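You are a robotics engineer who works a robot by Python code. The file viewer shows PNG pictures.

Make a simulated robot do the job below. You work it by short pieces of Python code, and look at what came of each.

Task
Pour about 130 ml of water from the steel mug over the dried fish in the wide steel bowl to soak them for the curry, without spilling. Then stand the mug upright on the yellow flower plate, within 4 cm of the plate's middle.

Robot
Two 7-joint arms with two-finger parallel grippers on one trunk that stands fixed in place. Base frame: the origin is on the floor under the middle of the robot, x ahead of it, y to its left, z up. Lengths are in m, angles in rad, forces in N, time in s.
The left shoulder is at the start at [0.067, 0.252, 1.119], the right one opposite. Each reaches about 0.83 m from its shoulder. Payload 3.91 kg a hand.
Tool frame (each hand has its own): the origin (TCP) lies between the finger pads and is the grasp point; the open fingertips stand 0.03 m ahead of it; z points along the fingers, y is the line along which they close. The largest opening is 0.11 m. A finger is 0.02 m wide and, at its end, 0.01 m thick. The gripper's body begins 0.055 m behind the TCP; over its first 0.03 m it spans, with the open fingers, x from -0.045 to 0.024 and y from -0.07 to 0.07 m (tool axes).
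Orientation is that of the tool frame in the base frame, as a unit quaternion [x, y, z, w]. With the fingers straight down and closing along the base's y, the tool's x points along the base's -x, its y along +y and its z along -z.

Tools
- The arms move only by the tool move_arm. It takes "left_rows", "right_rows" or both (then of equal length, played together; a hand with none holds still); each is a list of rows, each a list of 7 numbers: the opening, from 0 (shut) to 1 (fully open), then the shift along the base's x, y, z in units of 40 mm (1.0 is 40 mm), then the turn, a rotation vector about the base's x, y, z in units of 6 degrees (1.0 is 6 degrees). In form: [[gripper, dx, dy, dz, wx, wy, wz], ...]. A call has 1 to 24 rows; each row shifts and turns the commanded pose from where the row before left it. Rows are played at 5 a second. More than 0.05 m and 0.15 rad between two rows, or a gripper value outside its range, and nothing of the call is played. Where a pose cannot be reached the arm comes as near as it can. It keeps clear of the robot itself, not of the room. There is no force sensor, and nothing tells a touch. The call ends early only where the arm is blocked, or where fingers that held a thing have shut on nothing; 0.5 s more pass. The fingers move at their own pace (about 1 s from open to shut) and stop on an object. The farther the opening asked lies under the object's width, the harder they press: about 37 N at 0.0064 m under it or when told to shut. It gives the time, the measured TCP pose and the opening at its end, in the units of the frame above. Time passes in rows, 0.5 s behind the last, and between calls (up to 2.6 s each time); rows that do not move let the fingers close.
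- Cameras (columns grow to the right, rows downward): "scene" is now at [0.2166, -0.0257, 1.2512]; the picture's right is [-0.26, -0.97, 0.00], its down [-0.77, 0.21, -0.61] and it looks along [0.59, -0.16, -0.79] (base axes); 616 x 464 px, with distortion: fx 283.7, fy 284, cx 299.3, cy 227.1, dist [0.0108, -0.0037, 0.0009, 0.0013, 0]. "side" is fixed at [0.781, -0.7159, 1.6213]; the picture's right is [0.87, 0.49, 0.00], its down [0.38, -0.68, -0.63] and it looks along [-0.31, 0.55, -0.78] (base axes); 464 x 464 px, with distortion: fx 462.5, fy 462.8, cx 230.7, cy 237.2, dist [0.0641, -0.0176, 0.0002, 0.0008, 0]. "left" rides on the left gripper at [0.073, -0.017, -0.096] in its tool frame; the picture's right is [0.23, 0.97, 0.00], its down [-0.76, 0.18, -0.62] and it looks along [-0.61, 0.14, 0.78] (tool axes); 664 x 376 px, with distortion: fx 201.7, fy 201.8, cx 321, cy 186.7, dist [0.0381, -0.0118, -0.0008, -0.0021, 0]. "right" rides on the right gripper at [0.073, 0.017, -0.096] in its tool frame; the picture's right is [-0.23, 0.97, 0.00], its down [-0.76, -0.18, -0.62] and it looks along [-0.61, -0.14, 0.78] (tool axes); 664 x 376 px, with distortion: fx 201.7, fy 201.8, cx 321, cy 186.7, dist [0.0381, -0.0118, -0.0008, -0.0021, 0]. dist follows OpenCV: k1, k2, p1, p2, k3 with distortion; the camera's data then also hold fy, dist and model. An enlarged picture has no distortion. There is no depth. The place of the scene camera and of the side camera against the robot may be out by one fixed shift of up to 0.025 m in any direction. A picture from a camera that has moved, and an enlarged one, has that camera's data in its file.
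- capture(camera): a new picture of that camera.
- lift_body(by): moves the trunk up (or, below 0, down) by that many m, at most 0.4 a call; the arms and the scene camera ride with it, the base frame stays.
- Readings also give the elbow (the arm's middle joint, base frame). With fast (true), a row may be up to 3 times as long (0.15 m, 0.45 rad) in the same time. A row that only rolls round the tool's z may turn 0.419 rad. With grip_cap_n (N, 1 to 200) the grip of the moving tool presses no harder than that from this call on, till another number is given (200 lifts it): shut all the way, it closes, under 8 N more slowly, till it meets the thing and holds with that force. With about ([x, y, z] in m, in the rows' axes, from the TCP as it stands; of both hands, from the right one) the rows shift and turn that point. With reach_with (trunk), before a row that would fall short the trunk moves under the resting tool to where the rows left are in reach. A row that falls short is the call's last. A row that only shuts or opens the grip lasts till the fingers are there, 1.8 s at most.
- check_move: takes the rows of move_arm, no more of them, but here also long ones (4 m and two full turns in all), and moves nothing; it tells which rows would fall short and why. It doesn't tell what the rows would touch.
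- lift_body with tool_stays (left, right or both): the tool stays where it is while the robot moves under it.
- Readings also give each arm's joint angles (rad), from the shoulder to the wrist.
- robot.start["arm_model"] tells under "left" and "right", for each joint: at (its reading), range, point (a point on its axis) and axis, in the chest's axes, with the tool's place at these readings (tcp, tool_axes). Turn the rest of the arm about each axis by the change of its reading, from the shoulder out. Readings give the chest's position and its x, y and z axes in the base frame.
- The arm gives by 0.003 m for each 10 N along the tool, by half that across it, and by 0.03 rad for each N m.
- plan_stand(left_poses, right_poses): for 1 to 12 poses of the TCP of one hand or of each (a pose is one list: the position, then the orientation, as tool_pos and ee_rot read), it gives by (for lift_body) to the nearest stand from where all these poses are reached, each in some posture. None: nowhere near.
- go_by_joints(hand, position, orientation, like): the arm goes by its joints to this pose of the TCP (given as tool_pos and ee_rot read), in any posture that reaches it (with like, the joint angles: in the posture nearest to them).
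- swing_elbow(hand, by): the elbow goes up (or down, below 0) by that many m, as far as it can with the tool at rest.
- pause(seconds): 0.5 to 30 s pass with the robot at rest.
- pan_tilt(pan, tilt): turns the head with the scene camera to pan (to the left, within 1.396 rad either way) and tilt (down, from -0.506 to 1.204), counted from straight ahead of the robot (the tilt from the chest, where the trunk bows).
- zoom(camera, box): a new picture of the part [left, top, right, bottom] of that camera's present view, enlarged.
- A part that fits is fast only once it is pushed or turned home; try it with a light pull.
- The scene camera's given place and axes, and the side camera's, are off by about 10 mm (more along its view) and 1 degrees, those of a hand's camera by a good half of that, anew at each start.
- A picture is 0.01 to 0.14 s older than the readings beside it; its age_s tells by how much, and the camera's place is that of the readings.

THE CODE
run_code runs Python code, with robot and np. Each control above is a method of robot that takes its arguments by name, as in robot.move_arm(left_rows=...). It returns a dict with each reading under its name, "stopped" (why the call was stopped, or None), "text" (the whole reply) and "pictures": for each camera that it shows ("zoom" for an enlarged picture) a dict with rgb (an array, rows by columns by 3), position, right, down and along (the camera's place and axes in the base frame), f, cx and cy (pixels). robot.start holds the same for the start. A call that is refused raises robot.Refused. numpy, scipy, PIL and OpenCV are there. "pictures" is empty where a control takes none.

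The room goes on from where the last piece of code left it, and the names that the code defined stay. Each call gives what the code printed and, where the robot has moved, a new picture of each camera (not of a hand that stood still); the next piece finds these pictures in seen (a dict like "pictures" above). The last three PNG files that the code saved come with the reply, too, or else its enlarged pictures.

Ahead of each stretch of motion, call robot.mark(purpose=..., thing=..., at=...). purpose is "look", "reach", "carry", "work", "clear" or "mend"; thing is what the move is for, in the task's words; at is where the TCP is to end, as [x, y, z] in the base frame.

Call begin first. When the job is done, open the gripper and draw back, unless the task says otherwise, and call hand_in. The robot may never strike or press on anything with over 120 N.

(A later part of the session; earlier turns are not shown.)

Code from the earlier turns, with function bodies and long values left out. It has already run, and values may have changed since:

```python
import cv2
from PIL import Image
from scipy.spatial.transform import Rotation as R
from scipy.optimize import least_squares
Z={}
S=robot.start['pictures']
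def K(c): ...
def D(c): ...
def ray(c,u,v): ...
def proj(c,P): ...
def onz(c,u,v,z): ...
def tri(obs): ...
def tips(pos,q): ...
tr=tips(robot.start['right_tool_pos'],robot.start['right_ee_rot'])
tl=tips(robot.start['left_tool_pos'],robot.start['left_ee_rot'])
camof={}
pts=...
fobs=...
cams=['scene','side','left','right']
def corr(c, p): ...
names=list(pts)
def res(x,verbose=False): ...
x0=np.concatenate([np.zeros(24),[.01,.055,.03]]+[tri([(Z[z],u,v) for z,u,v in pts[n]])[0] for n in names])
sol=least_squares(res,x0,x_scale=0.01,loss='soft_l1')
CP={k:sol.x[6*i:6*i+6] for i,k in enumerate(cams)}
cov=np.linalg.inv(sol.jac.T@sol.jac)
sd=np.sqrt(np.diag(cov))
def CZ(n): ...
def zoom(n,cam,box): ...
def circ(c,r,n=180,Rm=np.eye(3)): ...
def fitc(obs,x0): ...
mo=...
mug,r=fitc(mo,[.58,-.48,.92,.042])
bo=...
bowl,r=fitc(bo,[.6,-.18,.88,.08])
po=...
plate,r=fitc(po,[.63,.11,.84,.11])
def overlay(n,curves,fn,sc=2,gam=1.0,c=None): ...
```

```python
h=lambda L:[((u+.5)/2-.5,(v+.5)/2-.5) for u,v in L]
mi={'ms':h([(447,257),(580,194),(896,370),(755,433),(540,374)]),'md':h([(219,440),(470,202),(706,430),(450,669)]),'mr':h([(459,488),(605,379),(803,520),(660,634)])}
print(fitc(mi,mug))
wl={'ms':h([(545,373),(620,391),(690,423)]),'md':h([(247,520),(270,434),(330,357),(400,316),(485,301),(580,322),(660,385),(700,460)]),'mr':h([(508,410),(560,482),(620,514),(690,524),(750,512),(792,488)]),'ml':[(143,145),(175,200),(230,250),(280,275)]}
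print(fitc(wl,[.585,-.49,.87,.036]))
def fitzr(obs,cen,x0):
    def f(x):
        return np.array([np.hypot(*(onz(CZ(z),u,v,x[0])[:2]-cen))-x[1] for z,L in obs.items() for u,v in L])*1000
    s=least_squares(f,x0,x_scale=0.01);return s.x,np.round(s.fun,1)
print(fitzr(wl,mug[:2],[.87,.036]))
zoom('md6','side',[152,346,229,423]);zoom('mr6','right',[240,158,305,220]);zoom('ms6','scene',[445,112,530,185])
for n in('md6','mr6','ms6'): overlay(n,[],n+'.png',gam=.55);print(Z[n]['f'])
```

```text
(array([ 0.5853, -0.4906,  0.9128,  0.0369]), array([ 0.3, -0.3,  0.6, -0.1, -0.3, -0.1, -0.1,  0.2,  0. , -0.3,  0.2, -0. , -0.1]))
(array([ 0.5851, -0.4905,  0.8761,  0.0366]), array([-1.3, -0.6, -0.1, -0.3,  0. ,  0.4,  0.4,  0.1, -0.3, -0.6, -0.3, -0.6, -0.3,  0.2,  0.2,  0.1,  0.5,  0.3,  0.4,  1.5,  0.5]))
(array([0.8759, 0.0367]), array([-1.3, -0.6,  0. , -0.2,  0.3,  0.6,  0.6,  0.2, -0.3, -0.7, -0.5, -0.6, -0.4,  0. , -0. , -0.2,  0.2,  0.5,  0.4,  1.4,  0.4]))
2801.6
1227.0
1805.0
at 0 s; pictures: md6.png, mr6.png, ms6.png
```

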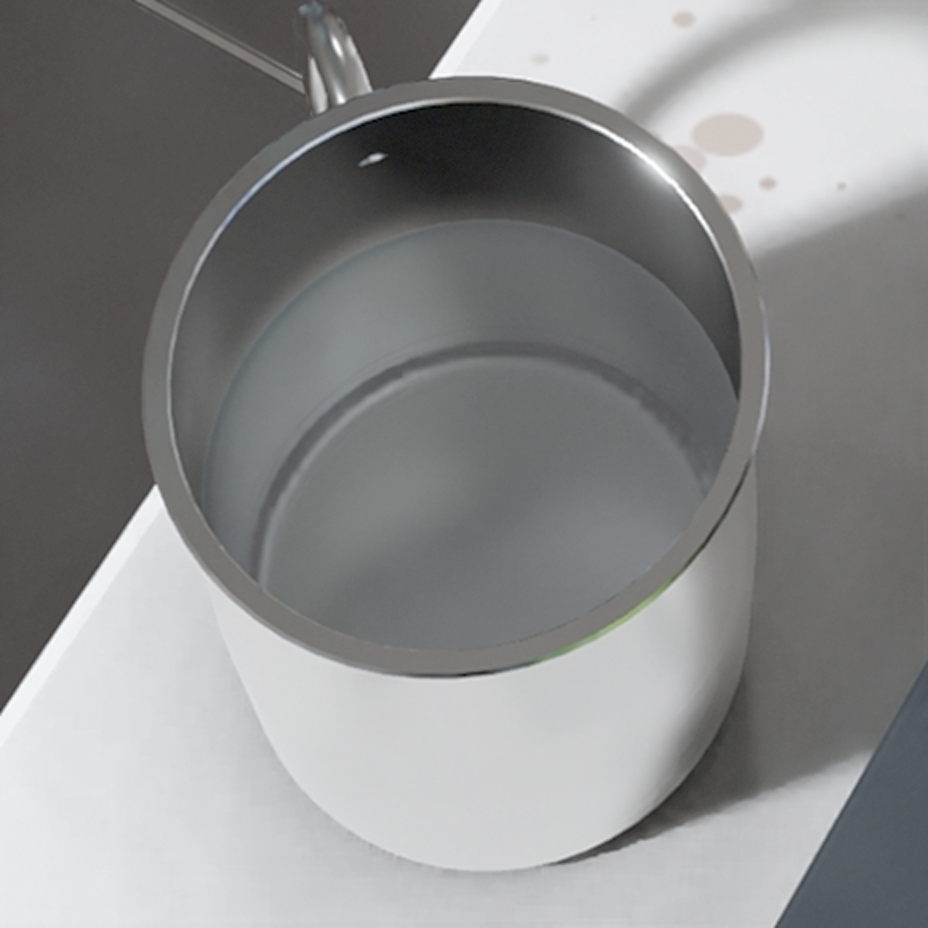

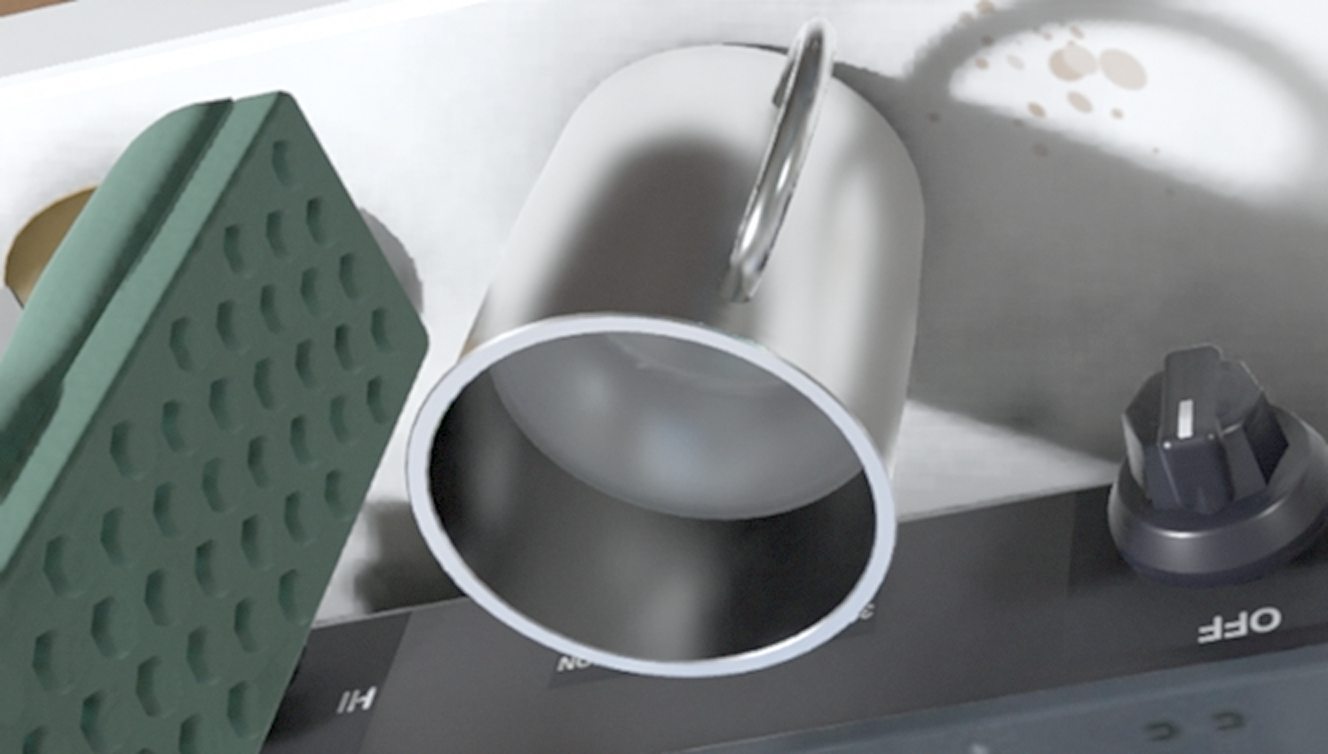

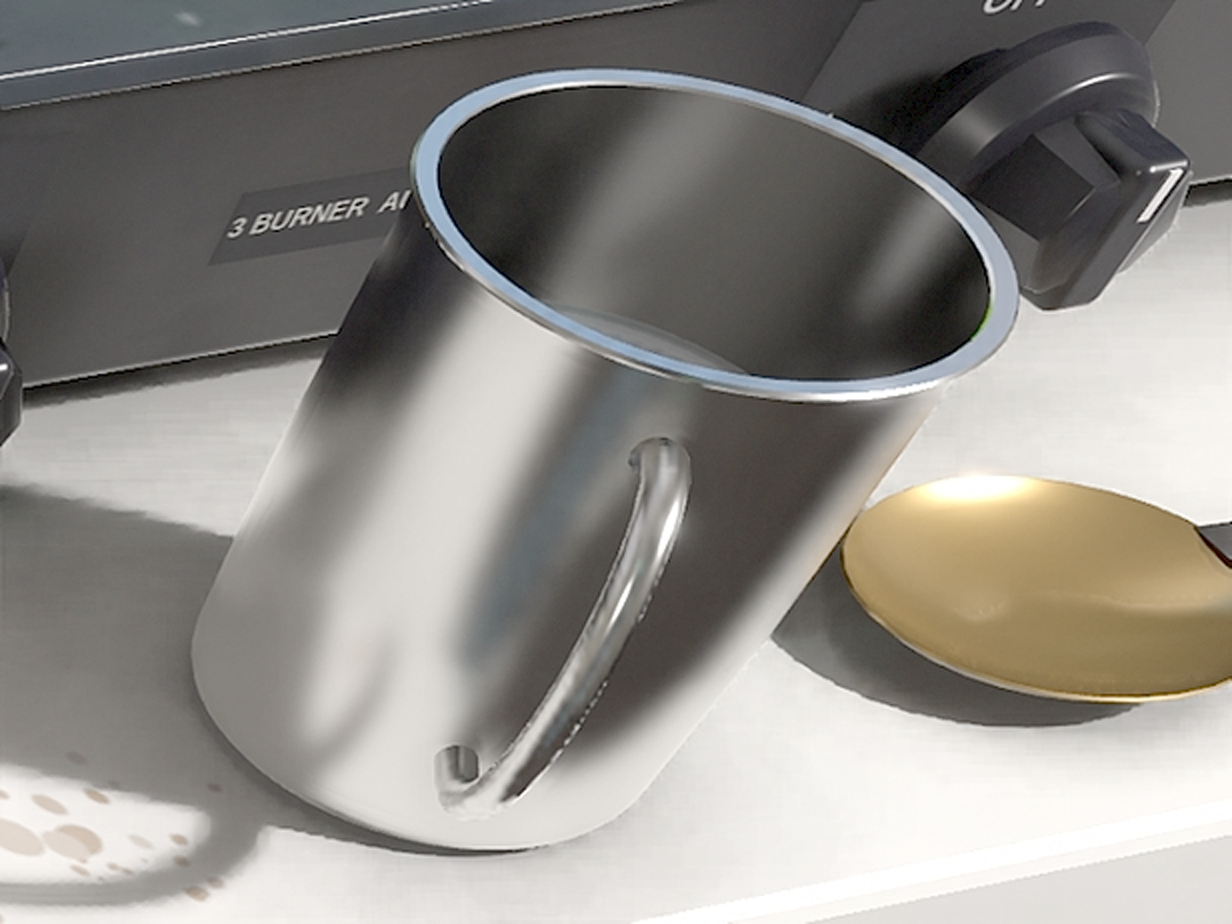

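```python
fl={'md6':h([(265,560),(290,480),(340,415),(410,373),(490,358),(570,369),(640,408),(690,462)])}
print('floor edge',fitzr(fl,mug[:2],[.825,.033]))
fl2={'md6':h([(250,560),(277,472),(330,403),(405,357),(490,340),(570,351),(650,394),(695,440)])}
print('dark band out',fitzr(fl2,mug[:2],[.825,.033]))
w6={'md6':h([(203,490),(222,395),(275,315),(370,243),(485,219),(600,245),(690,315),(736,400)]),'mr6':h([(493,372),(560,463),(640,507),(720,520),(800,506),(860,473)])}
print('water',fitzr(w6,mug[:2],[.87,.036]))
# silhouettes: closest approach of ray to axis
def sil(z,u,v):
    o,d=ray(CZ(z),u,v);t=-( (o[:2]-mug[:2])@d[:2])/(d[:2]@d[:2]);p=o+t*d
    return round(p[2]-.8218,4),round(np.hypot(*(p[:2]-mug[:2])),4)
for z,L in {'ms6':[(405,215),(340,333),(300,410),(235,538),(205,605),(935,405),(865,507),(775,632),(700,722),(640,795)],'md6':[(200,560),(225,640),(255,710),(757,480),(756,560),(748,640)],'mr6':[(470,335),(520,215),(560,137),(897,470),(912,370),(921,270),(924,210)]}.items():
    print(z,[sil(z,*p) for p in h(L)])
bot={'ms6':h([(193,660),(220,740),(310,805),(400,837),(500,848),(590,830)]),'md6':h([(290,770),(380,843),(490,871),(600,848),(700,755)]),'mr6':h([(600,85),(720,44),(880,110)])}
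print('bottom',fitzr(bot,mug[:2],[.825,.035]))
print('handle top',tri([(CZ('ms6'),*h([(650,457)])[0]),(CZ('mr6'),*h([(737,290)])[0]),(CZ('ml'),224,148)]))
print('handle bot',tri([(CZ('ms6'),*h([(458,760)])[0]),(CZ('ml'),373,115)]))
print('handle out',onz(CZ('md6'),*h([(310,8)])[0],.875))
```

```text
floor edge (array([0.8414, 0.0317]), array([ 0.1,  0.3,  0.5,  0.3, -0.3, -0.4, -0.5, -0. ]))
dark band out (array([0.8429, 0.0336]), array([ 0. ,  0.2,  0.4,  0.2, -0.1, -0.4, -0.4,  0. ]))
water (array([0.8762, 0.0366]), array([-0.1,  0.2, -0. ,  0.4,  0.1, -0.2, -0.2,  0. , -0.4, -0.6,  0.2,  0.2, -0.1,  0.3]))
ms6 [(np.float64(0.0791), np.float64(0.0374)), (np.float64(0.0582), np.float64(0.0375)), (np.float64(0.0439), np.float64(0.0373)), (np.float64(0.0191), np.float64(0.0366)), (np.float64(0.0056), np.float64(0.0357)), (np.float64(0.079), np.float64(0.0382)), (np.float64(0.0612), np.float64(0.0385)), (np.float64(0.0378), np.float64(0.0383)), (np.float64(0.0191), np.float64(0.037)), (np.float64(0.0033), np.float64(0.036))]
md6 [(np.float64(0.0576), np.float64(0.0378)), (np.float64(0.0282), np.float64(0.0374)), (np.float64(-0.0004), np.float64(0.036)), (np.float64(0.0445), np.float64(0.038)), (np.float64(0.0156), np.float64(0.037)), (np.float64(-0.0151), np.float64(0.035))]
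mr6 [(np.float64(0.0672), np.float64(0.0377)), (np.float64(0.0318), np.float64(0.0376)), (np.float64(0.0051), np.float64(0.0362)), (np.float64(0.0723), np.float64(0.0387)), (np.float64(0.0445), np.float64(0.0382)), (np.float64(0.0139), np.float64(0.0365)), (np.float64(-0.006), np.float64(0.0349))]
bottom (array([0.8231, 0.0349]), array([-0.4,  0.9,  0.2, -0.4, -0.7, -0.2,  0.2, -0.5, -0.1,  0.4, -0.2,  0.3,  0.1,  0.4]))
handle top (array([ 0.5547, -0.4662,  0.8994]), [0.0004, 0.0003, 0.0005])
handle bot (array([ 0.5552, -0.4667,  0.8423]), [0.0001, 0.0001])
handle out [ 0.5275 -0.4436  0.875 ]
at 0 s; pictures: none, as the robot has not moved
```

```python
def enh(n,box,fn,curves=[],sc=6,lo=None,hi=None,c=None):
    c=c or CZ(n);l,t,r_,b=box;im=c['rgb'][t:b,l:r_].astype(float)
    lo=np.percentile(im,3) if lo is None else lo;hi=np.percentile(im,80) if hi is None else hi
    im=(np.clip((im-lo)/(hi-lo),0,1)*255).astype(np.uint8)
    im=cv2.resize(im,None,fx=sc,fy=sc,interpolation=cv2.INTER_CUBIC)
    for P,col in curves:
        for u,v in proj(c,P): cv2.circle(im,(int(round((u-l+.5)*sc-.5)),int(round((v-t+.5)*sc-.5))),1,col,-1)
    Image.fromarray(im).save(fn)
cv=[(circ([*mug[:2],.8414],.0317,60),(255,0,0)),(circ([*mug[:2],.8762],.0366,60),(0,255,0))]
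enh('mr6',[220,140,450,280],'a.png',cv,sc=5,lo=30,hi=110)
enh('md6',[70,30,390,350],'b.png',cv,sc=3,lo=30,hi=100)
```

```text
at 0 s; pictures: a.png, b.png
```

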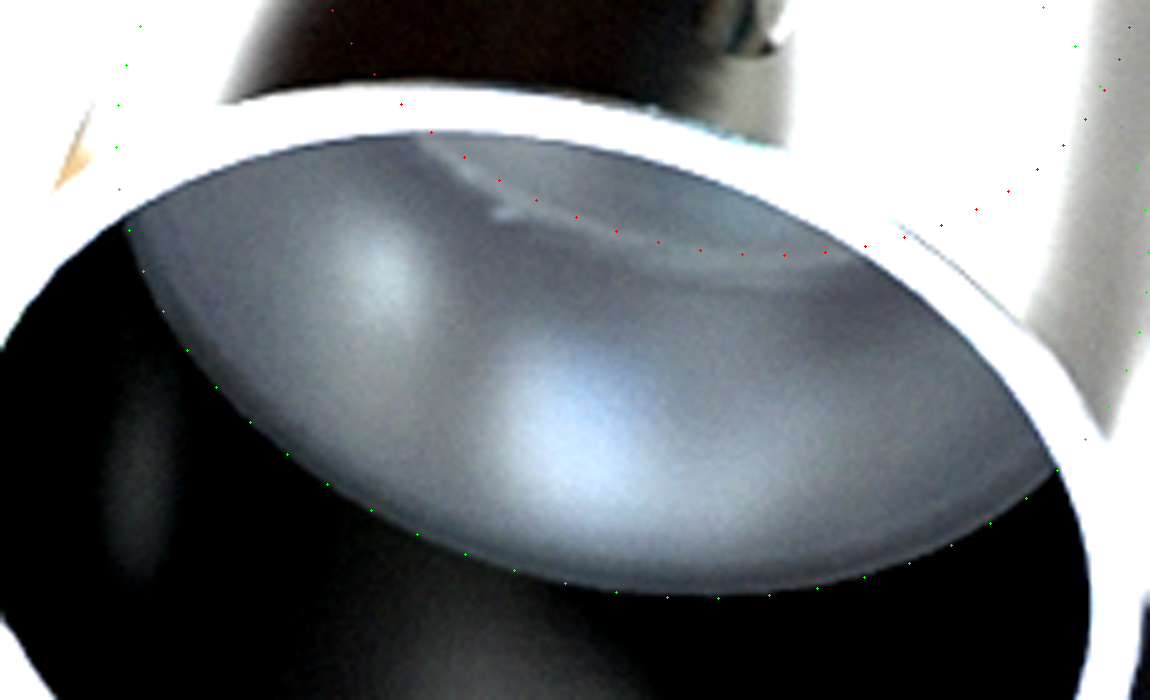

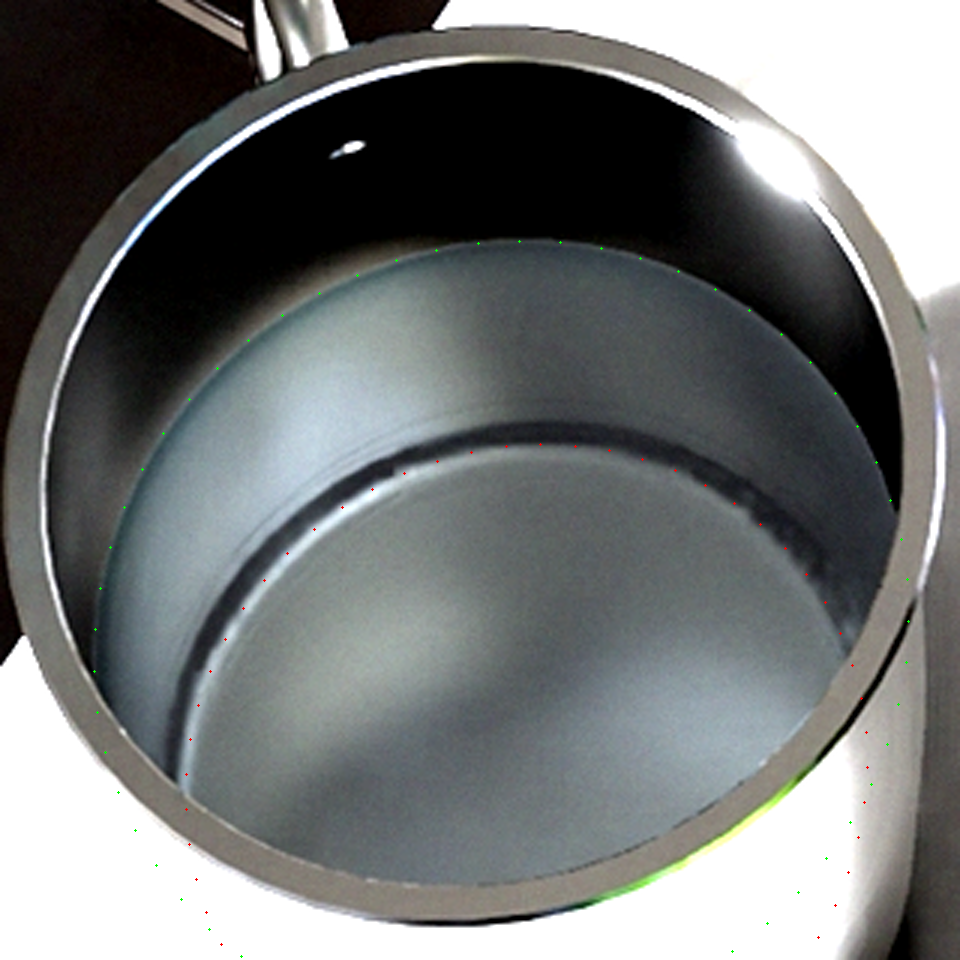

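```python
zoom('w_s','scene',[320,0,500,135]);zoom('w_d','side',[230,270,424,464]);zoom('w_l','left',[0,160,200,300]);
```

```text
at 0 s; pictures: 029_zoom.png, 030_zoom.png, 031_zoom.png
```

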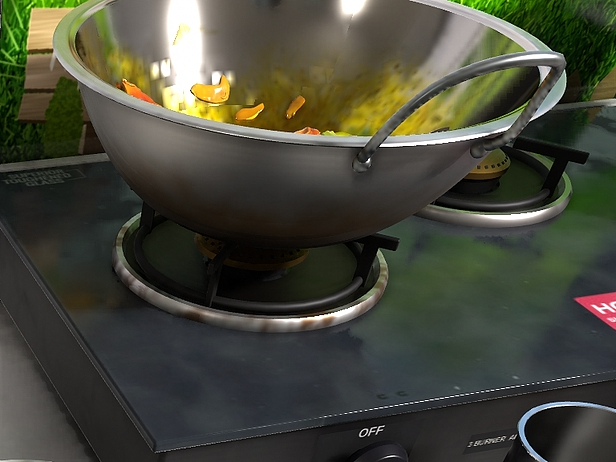

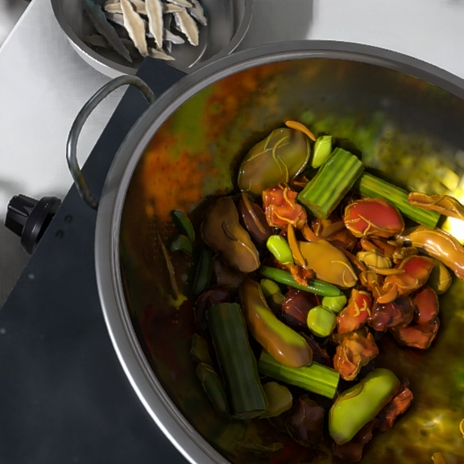

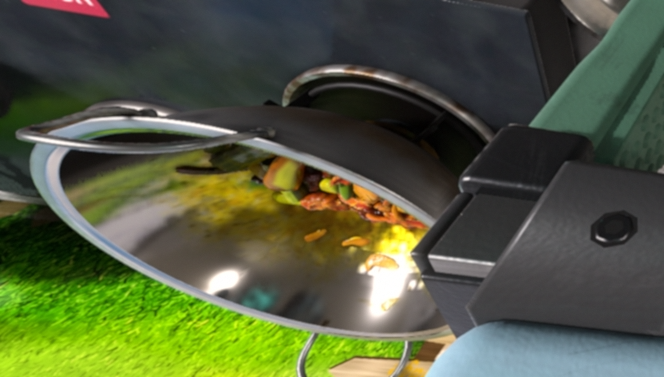

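```python
wk={'w_s':[(53,40),(100,96),(200,131),(320,146),(450,141),(566,80)],'w_d':[(95,260),(125,143),(200,70),(310,40),(440,68),(140,400)],'w_l':[(29,165),(200,301),(380,341)]}
print('wok',fitc(wk,[.8,-.4,1.03,.14]))
print('wok handle root',tri([(CZ('w_s'),361,163),(CZ('w_l'),268,133)]))
print('wok handle corner',tri([(CZ('w_s'),560,60),(CZ('w_l'),22,134),(CZ('w_d'),71,150)]))
print('knob1',tri([(CZ('k_s'),293,144),(CZ('k_r'),336,250),(CZ('k_l'),250,270)]))
print('knob2',onz(CZ('ms'),523,131,.87),'ladle',[onz(CZ('ms'),u,v,.838) for u,v in[(388,283),(565,315),(490,346),(450,255)]])
print('edge',onz(CZ('ms'),400,410,.8218),onz(CZ('md'),250,40,.8218))
AM=robot.start['arm_model']['right']
def fk(q,st=robot.start,m=AM):
    T=np.eye(4);P=[]
    for i in range(7):
        p=np.array(m['point'][i]);a=np.array(m['axis'][i]);a/=np.linalg.norm(a)
        P.append(T[:3,:3]@p+T[:3,3])
        Ri=R.from_rotvec(a*(q[i]-m['at'][i])).as_matrix();Ti=np.eye(4);Ti[:3,:3]=Ri;Ti[:3,3]=p-Ri@p;T=T@Ti
    C=np.array(st['chest axes']).T;c=np.array(st['chest position'])
    return c+C@(T[:3,:3]@m['tcp']+T[:3,3]),C@T[:3,:3]@np.array(m['tool_axes']).T,c+np.array(P)@C.T
q0=np.array(robot.start['right_joint angles']);print(fk(q0))
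rng=np.array(AM['range'])
def ik(p,Rm,qi,st=robot.start):
    def f(q):
        a,b,_=fk(q,st);return np.concatenate([(a-p)*100,R.from_matrix(b@Rm.T).as_rotvec()*20,(q-qi)*.2,0.3*np.maximum(0,np.abs(q-rng.mean(1))-(np.diff(rng)[:,0]/2-.3))])
    s=least_squares(f,np.clip(qi,rng[:,0]+1e-3,rng[:,1]-1e-3),bounds=rng.T);return s.x,np.linalg.norm(s.fun[:6])
def tool(az,pitch,up=True):
    az,pitch=np.radians([az,pitch]);z=np.array([np.cos(az)*np.cos(pitch),np.sin(az)*np.cos(pitch),-np.sin(pitch)])
    y=np.array([np.sin(az),-np.cos(az),0])*(1 if up else -1)
    return np.stack([np.cross(y,z),y,z],1)
p0=np.array(robot.start['right_tool_pos']);R0=R.from_quat(robot.start['right_ee_rot']).as_matrix()
def follow(poses,q,n=8):
    out=[]
    for (pa,Ra),(pb,Rb) in zip(poses,poses[1:]):
        w=R.from_matrix(Rb@Ra.T).as_rotvec();e=0
        for t in np.linspace(0,1,n+1)[1:]:
            q,ei=ik(pa+(pb-pa)*t,R.from_rotvec(w*t).as_matrix()@Ra,q);e=max(e,ei)
        print('  ',q.round(2),round(e,2),'elbow',fk(q)[2][3].round(2))
A=np.array
for up,mid in((True,1),(True,-1),(False,0)):
    print(up,mid)
    Rm=tool(-10,60,False)@R.from_rotvec([0,0,mid*np.pi/2]).as_matrix()
    follow([(p0,R0),(A([.45,-.42,1.05]),Rm),(A([.5,-.46,.94]),tool(-22,32,up)),(A([.573,-.486,.885]),tool(-22,32,up)),(A([.58,-.23,.97]),tool(30,32,up)),(A([.59,-.21,.95]),tool(30,99,up)),(A([.58,-.23,.97]),tool(30,32,up)),(A([.62,.105,.89]),tool(45,32,up))],q0)
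```

```text
wok (array([ 0.8415, -0.4106,  1.0269,  0.1475]), array([-2.9,  1.4,  3.3,  0.7, -1.7, -1.4,  0. ,  0.1,  0.4,  0.9, -1.6, -2.4,  0.1,  4.8, -1.8]))
wok handle root (array([ 0.7068, -0.3772,  1.0165]), [0.0002, 0.0002])
wok handle corner (array([ 0.676 , -0.4439,  1.0643]), [0.0004, 0.0005, 0.0002])
knob1 (array([ 0.6178, -0.4076,  0.8796]), [0.0002, 0.0008, 0.0007])
knob2 [ 0.629  -0.6439  0.87  ] ladle [array([ 0.5885, -0.5669,  0.838 ]), array([ 0.5533, -0.6221,  0.838 ]), array([ 0.5451, -0.5792,  0.838 ]), array([ 0.5976, -0.6046,  0.838 ])]
edge [ 0.5355 -0.5408  0.8218] [ 0.53   -0.403   0.8218]
(array([ 0.4126, -0.3457,  1.1261]), array([[-1.0001,  0.0007,  0.0018],
       [ 0.0007,  1.    , -0.0012],
       [-0.0018, -0.0013, -1.    ]]), array([[ 0.0673, -0.1828,  1.1187],
       [ 0.0673, -0.2528,  1.1187],
       [ 0.0846, -0.3338,  1.1745],
       [ 0.153 , -0.5128,  1.3103],
       [ 0.2463, -0.4722,  1.3241],
       [ 0.4123, -0.3454,  1.3162],
       [ 0.4123, -0.3455,  1.2612]]))
True 1
   [ 0.51  1.89  0.13  2.22  1.5  -1.15  2.5 ] 0.0 elbow [ 0.1  -0.57  1.23]
   [ 0.85 -0.07  0.58  2.26 -0.   -1.53  2.85] 0.0 elbow [ 0.21 -0.25  0.81]
   [ 0.97 -0.13  0.68  1.92 -0.04 -1.25  2.72] 0.0 elbow [ 0.24 -0.23  0.83]
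   [ 1.   -0.12  0.27  2.06  0.44 -1.73  2.6 ] 0.0 elbow [ 0.25 -0.22  0.84]
   [ 1.88  0.33 -1.09  0.94  1.22 -2.01  3.  ] 5.11 elbow [ 0.39 -0.33  1.07]
   [ 0.97  0.02  0.17  2.06  0.53 -1.66  2.73] 5.11 elbow [ 0.25 -0.26  0.84]
   [ 1.05 -0.31 -0.39  1.46  0.25 -1.11  2.84] 0.0 elbow [ 0.26 -0.14  0.87]
True -1
   [ 0.27  1.71  0.48  2.22  1.43 -1.35 -0.66] 0.0 elbow [ 0.11 -0.58  1.17]
   [-0.04  1.81  0.14  2.26  0.31 -1.02 -1.36] 0.0 elbow [ 0.14 -0.58  1.18]
   [-0.5   2.05  0.38  1.92  0.21 -0.83 -1.09] 0.0 elbow [ 0.22 -0.54  1.18]
   [-0.39  2.29  0.52  2.06  0.11 -0.33 -1.26] 0.0 elbow [ 0.26 -0.49  1.25]
   [-1.04  2.57  1.57  1.37  1.64 -1.69 -2.86] 1.67 elbow [ 0.36 -0.41  1.13]
   [-0.96  2.03  1.28  2.06  0.77 -0.54 -2.23] 0.0 elbow [ 0.24 -0.54  1.13]
   [-1.15  2.57  1.33  1.82  0.49 -0.38 -2.  ] 12.11 elbow [ 0.36 -0.41  1.09]
False 0
   [ 0.37  1.75  0.35  2.22  1.44 -1.31  0.91] 0.0 elbow [ 0.1  -0.58  1.19]
   [-0.11  1.74  0.25  2.26  0.32 -1.05  1.69] 0.0 elbow [ 0.13 -0.58  1.15]
   [-0.53  2.02  0.43  1.92  0.22 -0.84  2.01] 0.0 elbow [ 0.21 -0.55  1.18]
   [-0.4   2.28  0.54  2.06  0.16 -0.33  1.82] 0.0 elbow [ 0.26 -0.5   1.24]
   [-1.04  2.57  1.57  1.37  1.64 -1.69  0.28] 1.66 elbow [ 0.36 -0.41  1.13]
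   [-0.96  2.03  1.28  2.06  0.77 -0.54  0.92] 0.0 elbow [ 0.24 -0.54  1.13]
   [-1.15  2.57  1.33  1.82  0.49 -0.38  1.14] 12.11 elbow [ 0.36 -0.41  1.09]
at 0 s; pictures: none, as the robot has not moved
```

```python
def rows_of(poses,g):
    rows=[]
    gs=g if hasattr(g,'__len__') else [g]*(len(poses)-1)
    for (pa,Ra),(pb,Rb),gi in zip(poses,poses[1:],gs):
        rows.append([float(gi),*map(float,(pb-pa)/.04),*map(float,R.from_matrix(Rb@Ra.T).as_rotvec()/np.radians(6))])
    return rows
for up,mid in((True,-1),(True,1),(False,0)):
  for azp,azl in((0,0),(20,30)):
    Rm=tool(-10,60,False)@R.from_rotvec([0,0,mid*np.pi/2]).as_matrix()
    P=[(p0,R0),(A([.45,-.42,1.05]),Rm),(A([.5,-.46,.94]),tool(-22,32,up)),(A([.573,-.486,.885]),tool(-22,32,up)),(A([.56,-.48,.97]),tool(-22,32,up)),(A([.55,-.2,.97]),tool(azp,32,up)),(A([.58,-.2,.96]),tool(azp,99,up)),(A([.55,-.2,.97]),tool(azp,32,up)),(A([.62,.105,.95]),tool(azl,32,up)),(A([.62,.105,.89]),tool(azl,32,up))]
    r=robot.check_move(right_rows=rows_of(P,1));print(up,mid,azp,azl,r['text'],'\n')
print(r.keys())
```

```text
True -1 0 0 right hand would fall short: row 6, 8, 9 (row 6: joint 2 at its end (1 is at the shoulder); short by 0.004 m and 0.105 rad; another posture of the arm reaches the last pose; with reach_with the robot looks for a place from which the rows are in reach) 

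True -1 20 30 right hand would fall short: row 6, 8, 9 (row 6: joint 2 at its end (1 is at the shoulder); short by 0.003 m and 0.122 rad; another posture of the arm reaches the last pose; with reach_with the robot looks for a place from which the rows are in reach) 

True 1 0 0 right hand would fall short: row 6, 7, 8, 9 (row 6: the arm would meet the robot's body; short by 0.021 m and 0.768 rad; another posture of the arm reaches the last pose; with reach_with the robot looks for a place from which the rows are in reach) 

True 1 20 30 right hand would fall short: row 6, 7, 8, 9 (row 6: joint 6, 7 at its end (1 is at the shoulder); short by 0.021 m and 0.803 rad; another posture of the arm reaches the last pose; with reach_with the robot looks for a place from which the rows are in reach) 

False 0 0 0 right hand would fall short: row 6, 8, 9 (row 6: joint 2 at its end (1 is at the shoulder); short by 0.004 m and 0.105 rad; another posture of the arm reaches the last pose; with reach_with the robot looks for a place from which the rows are in reach) 

False 0 20 30 right hand would fall short: row 6, 8, 9 (row 6: joint 2 at its end (1 is at the shoulder); short by 0.003 m and 0.105 rad; another posture of the arm reaches the last pose; with reach_with the robot looks for a place from which the rows are in reach) 

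dict_keys(['stopped', 'text', 'right hand would fall short', 'pictures'])
at 0 s; pictures: scene, side
```

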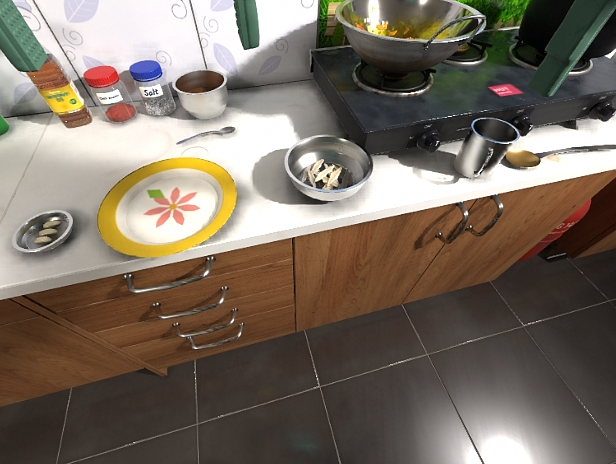

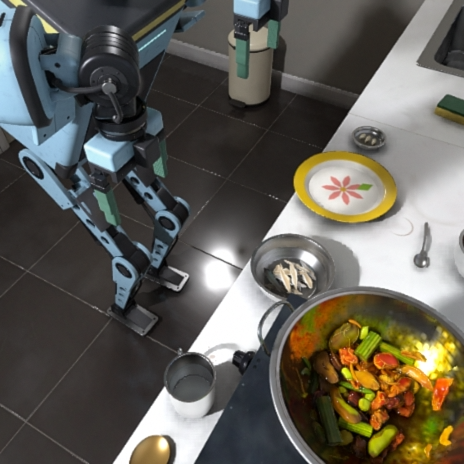

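```python
def allsol(p,Rm,n=60,seed=0):
    g=np.random.default_rng(seed);out=[]
    for _ in range(n):
        q,e=ik(p,Rm,g.uniform(rng[:,0],rng[:,1]))
        if e<.1 and q[1]<1.57: out.append(q)
    out.sort(key=lambda q:(np.sign(q[5]),q[2]))
    last=None
    for q in out:
        if last is None or np.abs(q-last).max()>.25: print('  ',q.round(2),'elbow',fk(q)[2][3].round(2));last=q
for nm,p,Rm in(('pre',A([.5,-.46,.94]),tool(-22,32)),('pourB',A([.58,-.2,.96]),tool(10,99)),('pourA',A([.6,-.24,.97]),R.from_rotvec([-np.radians(67),0,0]).as_matrix()@tool(0,32)),('place',A([.62,.105,.89]),tool(40,32))):
    print(nm);allsol(p,Rm)
```

```text
pre
   [ 2.07  1.52 -1.85  2.26  0.34 -1.1  -1.61] elbow [ 0.11 -0.58  1.11]
   [ 1.66  1.52 -1.43  2.26  0.35 -1.1  -1.64] elbow [ 0.11 -0.58  1.1 ]
   [ 0.46  1.23 -0.05  2.26  0.35 -1.23 -2.  ] elbow [ 0.09 -0.57  1.  ]
   [ 0.49  0.84  0.14  2.26  0.3  -1.36 -2.41] elbow [ 0.1 -0.5  0.9]
   [ 0.77  0.05  0.5   2.26  0.05 -1.53  3.  ] elbow [ 0.18 -0.29  0.81]
   [ 0.94 -0.19  0.68  2.26 -0.06 -1.53  2.69] elbow [ 0.23 -0.21  0.83]
   [ 1.12 -0.37  0.87  2.26 -0.14 -1.5   2.43] elbow [ 0.27 -0.16  0.87]
   [ 2.75 -0.05  2.57  2.26 -0.27 -0.97  0.57] elbow [ 0.34 -0.25  1.31]
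   [ 2.11  1.52 -1.89  2.26 -2.8   1.1   1.53] elbow [ 0.11 -0.58  1.11]
   [ 1.87  1.52 -1.64  2.26 -2.8   1.1   1.52] elbow [ 0.11 -0.58  1.11]
   [ 1.28  1.51 -1.04  2.26 -2.79  1.11  1.48] elbow [ 0.11 -0.58  1.1 ]
   [ 0.5   0.8   0.16  2.26 -2.85  1.37  0.7 ] elbow [ 0.1  -0.5   0.89]
   [ 2.43 -0.4   2.22  2.26  2.79  1.12 -2.02] elbow [ 0.37 -0.14  1.21]
pourB
   [ 2.29  0.49 -1.87  1.3   1.9  -1.58 -2.56] elbow [ 0.37 -0.39  1.18]
   [ 2.13  0.52 -1.59  1.3   1.71 -1.72 -2.52] elbow [ 0.37 -0.39  1.14]
   [ 1.84  0.46 -1.09  1.3   1.36 -2.01 -2.53] elbow [ 0.37 -0.38  1.06]
   [ 2.63  0.25 -2.57  1.3  -0.65  1.23  0.33] elbow [ 0.36 -0.32  1.27]
   [ 2.33  0.48 -1.94  1.3  -1.19  1.54  0.57] elbow [ 0.37 -0.38  1.19]
   [ 2.06  0.51 -1.48  1.3  -1.5   1.79  0.63] elbow [ 0.37 -0.39  1.12]
   [ 1.84  0.46 -1.09  1.3  -1.78  2.01  0.61] elbow [ 0.37 -0.38  1.06]
pourA
   [ 2.42  0.44 -2.36  1.98  0.46 -1.69 -2.04] elbow [ 0.37 -0.37  1.21]
   [ 1.85  0.67 -1.66  1.98  0.01 -1.82 -2.6 ] elbow [ 0.34 -0.44  1.06]
   [ 1.58  0.65 -1.33  1.98 -0.18 -1.8  -2.84] elbow [ 0.32 -0.43  0.99]
   [ 1.14  0.43 -0.77  1.98 -0.52 -1.64  3.  ] elbow [ 0.27 -0.37  0.88]
   [ 0.88  0.03 -0.35  1.98 -0.79 -1.32  2.6 ] elbow [ 0.22 -0.25  0.82]
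   [ 0.8  -0.31 -0.11  1.98 -0.91 -1.04  2.33] elbow [ 0.19 -0.15  0.83]
   [ 2.48  0.37 -2.45  1.98 -2.62  1.64  1.18] elbow [ 0.37 -0.36  1.22]
   [ 2.22  0.57 -2.11  1.98 -2.85  1.77  0.88] elbow [ 0.36 -0.41  1.15]
   [ 1.45  0.62 -1.17  1.98  2.86  1.77  0.18] elbow [ 0.31 -0.42  0.96]
   [ 0.89  0.05 -0.37  1.98  2.36  1.33 -0.53] elbow [ 0.22 -0.26  0.82]
   [ 0.81 -0.21 -0.17  1.98  2.26  1.12 -0.74] elbow [ 0.2  -0.18  0.82]
place
   [ 2.41 -0.14 -2.49  1.47  0.12 -0.43 -0.74] elbow [ 0.38 -0.19  1.21]
   [ 2.08  0.12 -1.98  1.47  0.46 -0.58 -1.67] elbow [ 0.4  -0.27  1.11]
   [ 1.58  0.16 -1.3   1.47  0.47 -0.84 -2.42] elbow [ 0.37 -0.28  0.97]
   [ 1.28  0.01 -0.88  1.47  0.35 -0.98 -2.83] elbow [ 0.32 -0.23  0.9 ]
   [ 1.05 -0.28 -0.47  1.47  0.17 -1.08  3.  ] elbow [ 0.26 -0.15  0.86]
   [ 2.09  0.12 -1.99  1.47 -2.68  0.58  1.48] elbow [ 0.4  -0.27  1.11]
   [ 1.85  0.18 -1.68  1.47 -2.64  0.7   1.1 ] elbow [ 0.39 -0.28  1.05]
   [ 1.61  0.17 -1.35  1.47 -2.66  0.82  0.77] elbow [ 0.37 -0.28  0.98]
   [ 1.29  0.01 -0.89  1.47 -2.79  0.98  0.32] elbow [ 0.32 -0.23  0.9 ]
at 0 s; pictures: none, as the robot has not moved
```

```python
ZC=.8218;MC=mug[:2].copy()
hd=A([-0.0303,0.024,0]);hd/=np.linalg.norm(hd)
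def onplane(c,u,v,p,n):
    o,d=ray(c,u,v);return o+d*((p-o)@n)/(d@n)
hn=np.cross(hd,[0,0,1])
for u,v in[(208,135),(222,110),(260,88),(300,75),(335,71),(370,80),(386,100)]:
    p=onplane(CZ('ml'),u,v,A([*MC,.87]),hn);print(round((p[:2]-MC)@hd[:2],4),round(p[2]-ZC,4))
p=onplane(CZ('md'),169,58,A([*MC,.87]),hn);print((p[:2]-MC)@hd[:2],p[2]-ZC)
a=np.linspace(-np.pi/2,np.pi/2,30)
def hcurve(w,hh): return A([*MC,.871])+np.outer(.038+w*np.cos(a),hd)+np.outer(hh*np.sin(a),[0,0,1])
for n in('ml','md','mr6'):overlay(n,[(hcurve(.036,.0315),(255,0,0)),(hcurve(.033,.0285),(0,255,0))],n+'.png',sc=2,gam=.7)
PITCH=32;AZ=-25;Rg=tool(AZ,PITCH);cg=A([*MC,ZC+.052]);pg=cg-.016*Rg[:,2];ppre=pg-.10*Rg[:,2];print(pg,ppre)
for qi in([.9,1.4,-.6,2.26,.35,-1.15,-1.8],[1.5,1.45,-1.3,2.26,.35,-1.1,-1.65],[.5,1.25,-.1,2.26,.35,-1.2,-2.]):
    q1,e=ik(ppre,Rg,A(qi));print(q1,e,fk(q1)[2][3], ik(pg,Rg,q1))
    for t in np.linspace(0,1,9):
        p,Rm,J=fk(q0+(q1-q0)*t);print('   ',p,Rm[:,2],J[3])
```

```text
0.0503 0.0859
0.063 0.0842
0.0711 0.0734
0.074 0.06
0.0723 0.0464
0.0622 0.0292
0.0465 0.0173
0.06629865309047332 0.07060718222645879
[ 0.573  -0.4848  0.8823] [ 0.4962 -0.449   0.9353]
[ 0.8729  1.417  -0.6017  2.2845  0.3152 -1.2469 -1.6946] 0.0006675613670420249 [ 0.1152 -0.5791  1.0649] (array([ 0.9713,  1.1948, -0.6737,  1.915 ,  0.2556, -1.0684, -1.868 ]), np.float64(0.0012730229903779341))
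    [ 0.4126 -0.3457  1.1261] [ 0.0018 -0.0012 -1.    ] [ 0.153  -0.5128  1.3103]
    [ 0.4224 -0.4065  1.0994] [ 0.1039 -0.1133 -0.9882] [ 0.1322 -0.5338  1.2874]
    [ 0.4276 -0.4573  1.0711] [ 0.1871 -0.2188 -0.9577] [ 0.115  -0.5516  1.2605]
    [ 0.4318 -0.4951  1.0415] [ 0.2625 -0.3096 -0.914 ] [ 0.1022 -0.5659  1.2301]
    [ 0.4379 -0.518   1.0118] [ 0.3411 -0.3799 -0.8599] [ 0.0942 -0.5764  1.1974]
    [ 0.4477 -0.5248  0.984 ] [ 0.4307 -0.4247 -0.7964] [ 0.0915 -0.5831  1.1634]
    [ 0.4617 -0.5153  0.9605] [ 0.5345 -0.439  -0.7223] [ 0.0943 -0.5857  1.1292]
    [ 0.4787 -0.4897  0.9435] [ 0.6499 -0.4181 -0.6348] [ 0.1023 -0.5843  1.096 ]
    [ 0.4962 -0.449   0.9353] [ 0.7686 -0.3584 -0.53  ] [ 0.1152 -0.5791  1.0649]
[ 1.5102  1.4762 -1.2872  2.2846  0.3188 -1.215  -1.5913] 0.0006158336546278515 [ 0.1227 -0.5814  1.0942] (array([ 1.4876,  1.3032, -1.3165,  1.9151,  0.2694, -1.0145, -1.6364]), np.float64(0.001014450564670149))
    [ 0.4126 -0.3457  1.1261] [ 0.0018 -0.0012 -1.    ] [ 0.153  -0.5128  1.3103]
    [ 0.4164 -0.4209  1.1039] [ 0.1077 -0.1299 -0.9857] [ 0.1196 -0.5337  1.292 ]
    [ 0.4135 -0.4825  1.0766] [ 0.1807 -0.2448 -0.9526] [ 0.093  -0.5516  1.2661]
    [ 0.4108 -0.526   1.0444] [ 0.2407 -0.3388 -0.9096] [ 0.075 -0.566  1.235]
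    [ 0.4139 -0.5491  1.0103] [ 0.3069 -0.4088 -0.8595] [ 0.0666 -0.5766  1.2011]
    [ 0.4258 -0.5516  0.9785] [ 0.3927 -0.4522 -0.8009] [ 0.0681 -0.5834  1.1674]
    [ 0.446  -0.5342  0.9535] [ 0.5031 -0.4634 -0.7296] [ 0.0789 -0.5863  1.1368]
    [ 0.4713 -0.499   0.9387] [ 0.6334 -0.4346 -0.6403] [ 0.0978 -0.5855  1.1117]
    [ 0.4962 -0.449   0.9353] [ 0.7686 -0.3584 -0.53  ] [ 0.1227 -0.5814  1.0942]
[ 0.5391  1.1889 -0.1445  2.2845  0.2912 -1.3243 -1.9514] 0.000916594119394724 [ 0.1026 -0.56    0.9922] (array([ 0.7503,  1.0069, -0.3092,  1.915 ,  0.2255, -1.1228, -2.1166]), np.float64(0.0014409120911119428))
    [ 0.4126 -0.3457  1.1261] [ 0.0018 -0.0012 -1.    ] [ 0.153  -0.5128  1.3103]
    [ 0.4244 -0.4     1.0972] [ 0.1077 -0.0852 -0.9906] [ 0.1367 -0.5381  1.2783]
    [ 0.433  -0.4446  1.0665] [ 0.2017 -0.1663 -0.9653] [ 0.1224 -0.5583  1.2423]
    [ 0.4405 -0.4777  1.0351] [ 0.29   -0.239  -0.9268] [ 0.1108 -0.5732  1.2031]
    [ 0.4485 -0.4979  1.0047] [ 0.3784 -0.2987 -0.8762] [ 0.1022 -0.5823  1.1616]
    [ 0.4583 -0.5047  0.9773] [ 0.471  -0.342  -0.8132] [ 0.0971 -0.5856  1.1187]
    [ 0.4701 -0.4981  0.9552] [ 0.5688 -0.3667 -0.7363] [ 0.0954 -0.583   1.0755]
    [ 0.4832 -0.4791  0.9405] [ 0.6698 -0.3718 -0.6428] [ 0.0973 -0.5744  1.033 ]
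    [ 0.4962 -0.449   0.9353] [ 0.7686 -0.3584 -0.53  ] [ 0.1026 -0.56    0.9922]
at 0 s; pictures: ml.png, md.png, mr6.png
```

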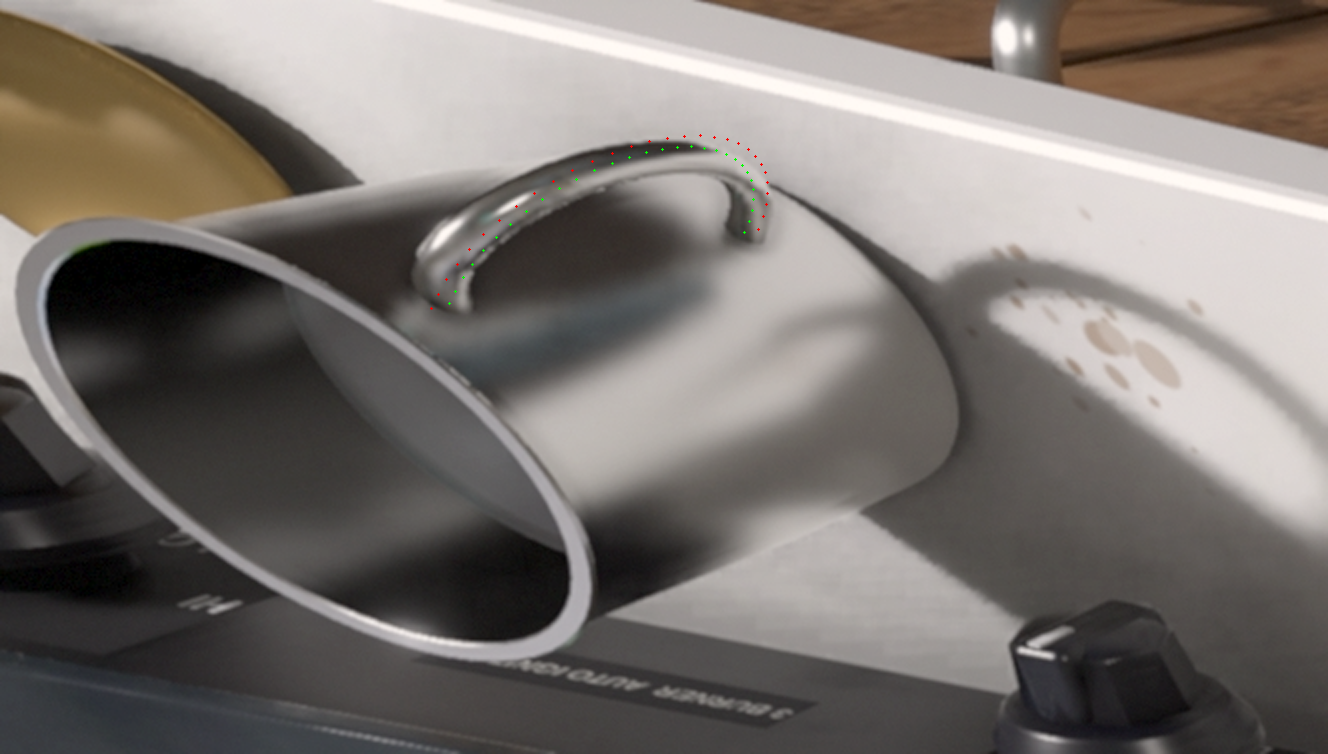

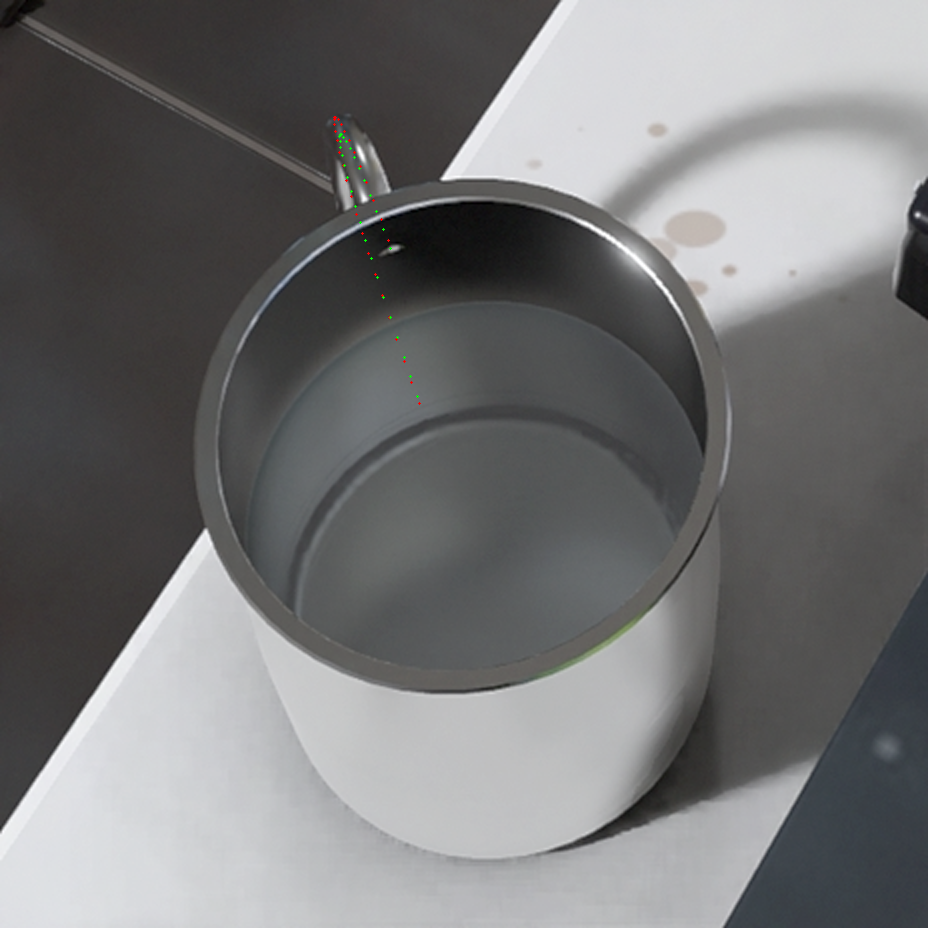

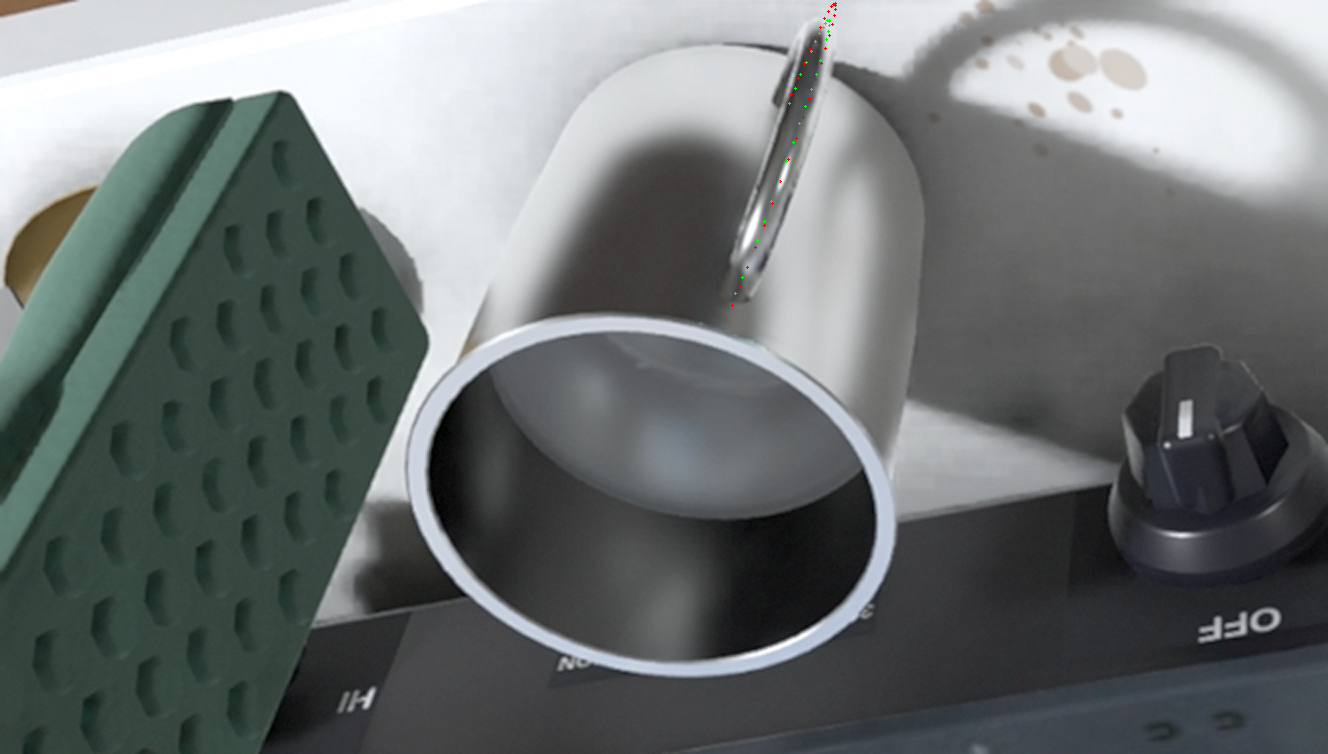

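```python
cg=A([*MC,ZC+.054]);pg=cg-.016*Rg[:,2];ppre=pg-.105*Rg[:,2]+[0,0,.03]
q1,e=ik(ppre,Rg,A([1.2,1.35,-.95,2.33,.32,-1.3,-1.65]));print(pg,ppre,q1,e,fk(q1)[2][3])
for t in np.linspace(.5,1,6):
    p,Rm,J=fk(q0+(q1-q0)*t);T=tips(p,R.from_matrix(Rm).as_quat());print(p,T[:,0].max().round(3),T[:,2].min().round(3))
assert q1[1]<1.53
robot.mark(purpose='reach',thing='steel mug',at=pg.tolist())
st=robot.go_by_joints(hand='right',position=ppre.tolist(),orientation=R.from_matrix(Rg).as_quat().tolist(),like=q1.tolist())
print(st['text'])
```

```text
[ 0.573  -0.4848  0.8843] [ 0.4923 -0.4472  0.9699] [ 1.2469  1.4891 -0.8984  2.3251  0.4235 -1.2698 -1.6863] 0.0006882049989007036 [ 0.1154 -0.5826  1.0946]
[ 0.4225 -0.5234  1.0287] 0.482 0.975
[ 0.4305 -0.529   1.0085] 0.493 0.955
[ 0.4425 -0.5237  0.9912] 0.505 0.94
[ 0.4579 -0.5079  0.9782] 0.521 0.933
[ 0.4752 -0.4821  0.9709] 0.534 0.934
[ 0.4923 -0.4472  0.9699] 0.543 0.946
time: 3.6
left_tool_pos: [0.4326, 0.0165, 1.177]
left_ee_rot: [0.0, 1.0, 0.0, 0.0]
left_grip_width: 0.1101
left_joint angles: [2.386, 0.195, -1.199, 1.545, 1.904, -1.993, 1.482]
left_elbow: [0.3796, 0.2866, 1.2348]
right_tool_pos: [0.4934, -0.4465, 0.9698]
right_ee_rot: [0.854, -0.189, 0.473, 0.105]
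right_grip_width: 0.11
right_joint angles: [1.152, 1.482, -0.799, 2.323, 0.422, -1.274, -1.698]
right_elbow: [0.1185, -0.5812, 1.0898]
trunk travel left (down, up): [-0.383, 0.131]
chest position: [0.0499, -0.0008, 1.1282]
chest axes: [[0.8802, 0.0, -0.4746], [0.0, 1.0, 0.0], [0.4746, 0.0, 0.8802]]
head pan, tilt: [-0.262, 0.918]
at 4 s; pictures: scene, right, side
```

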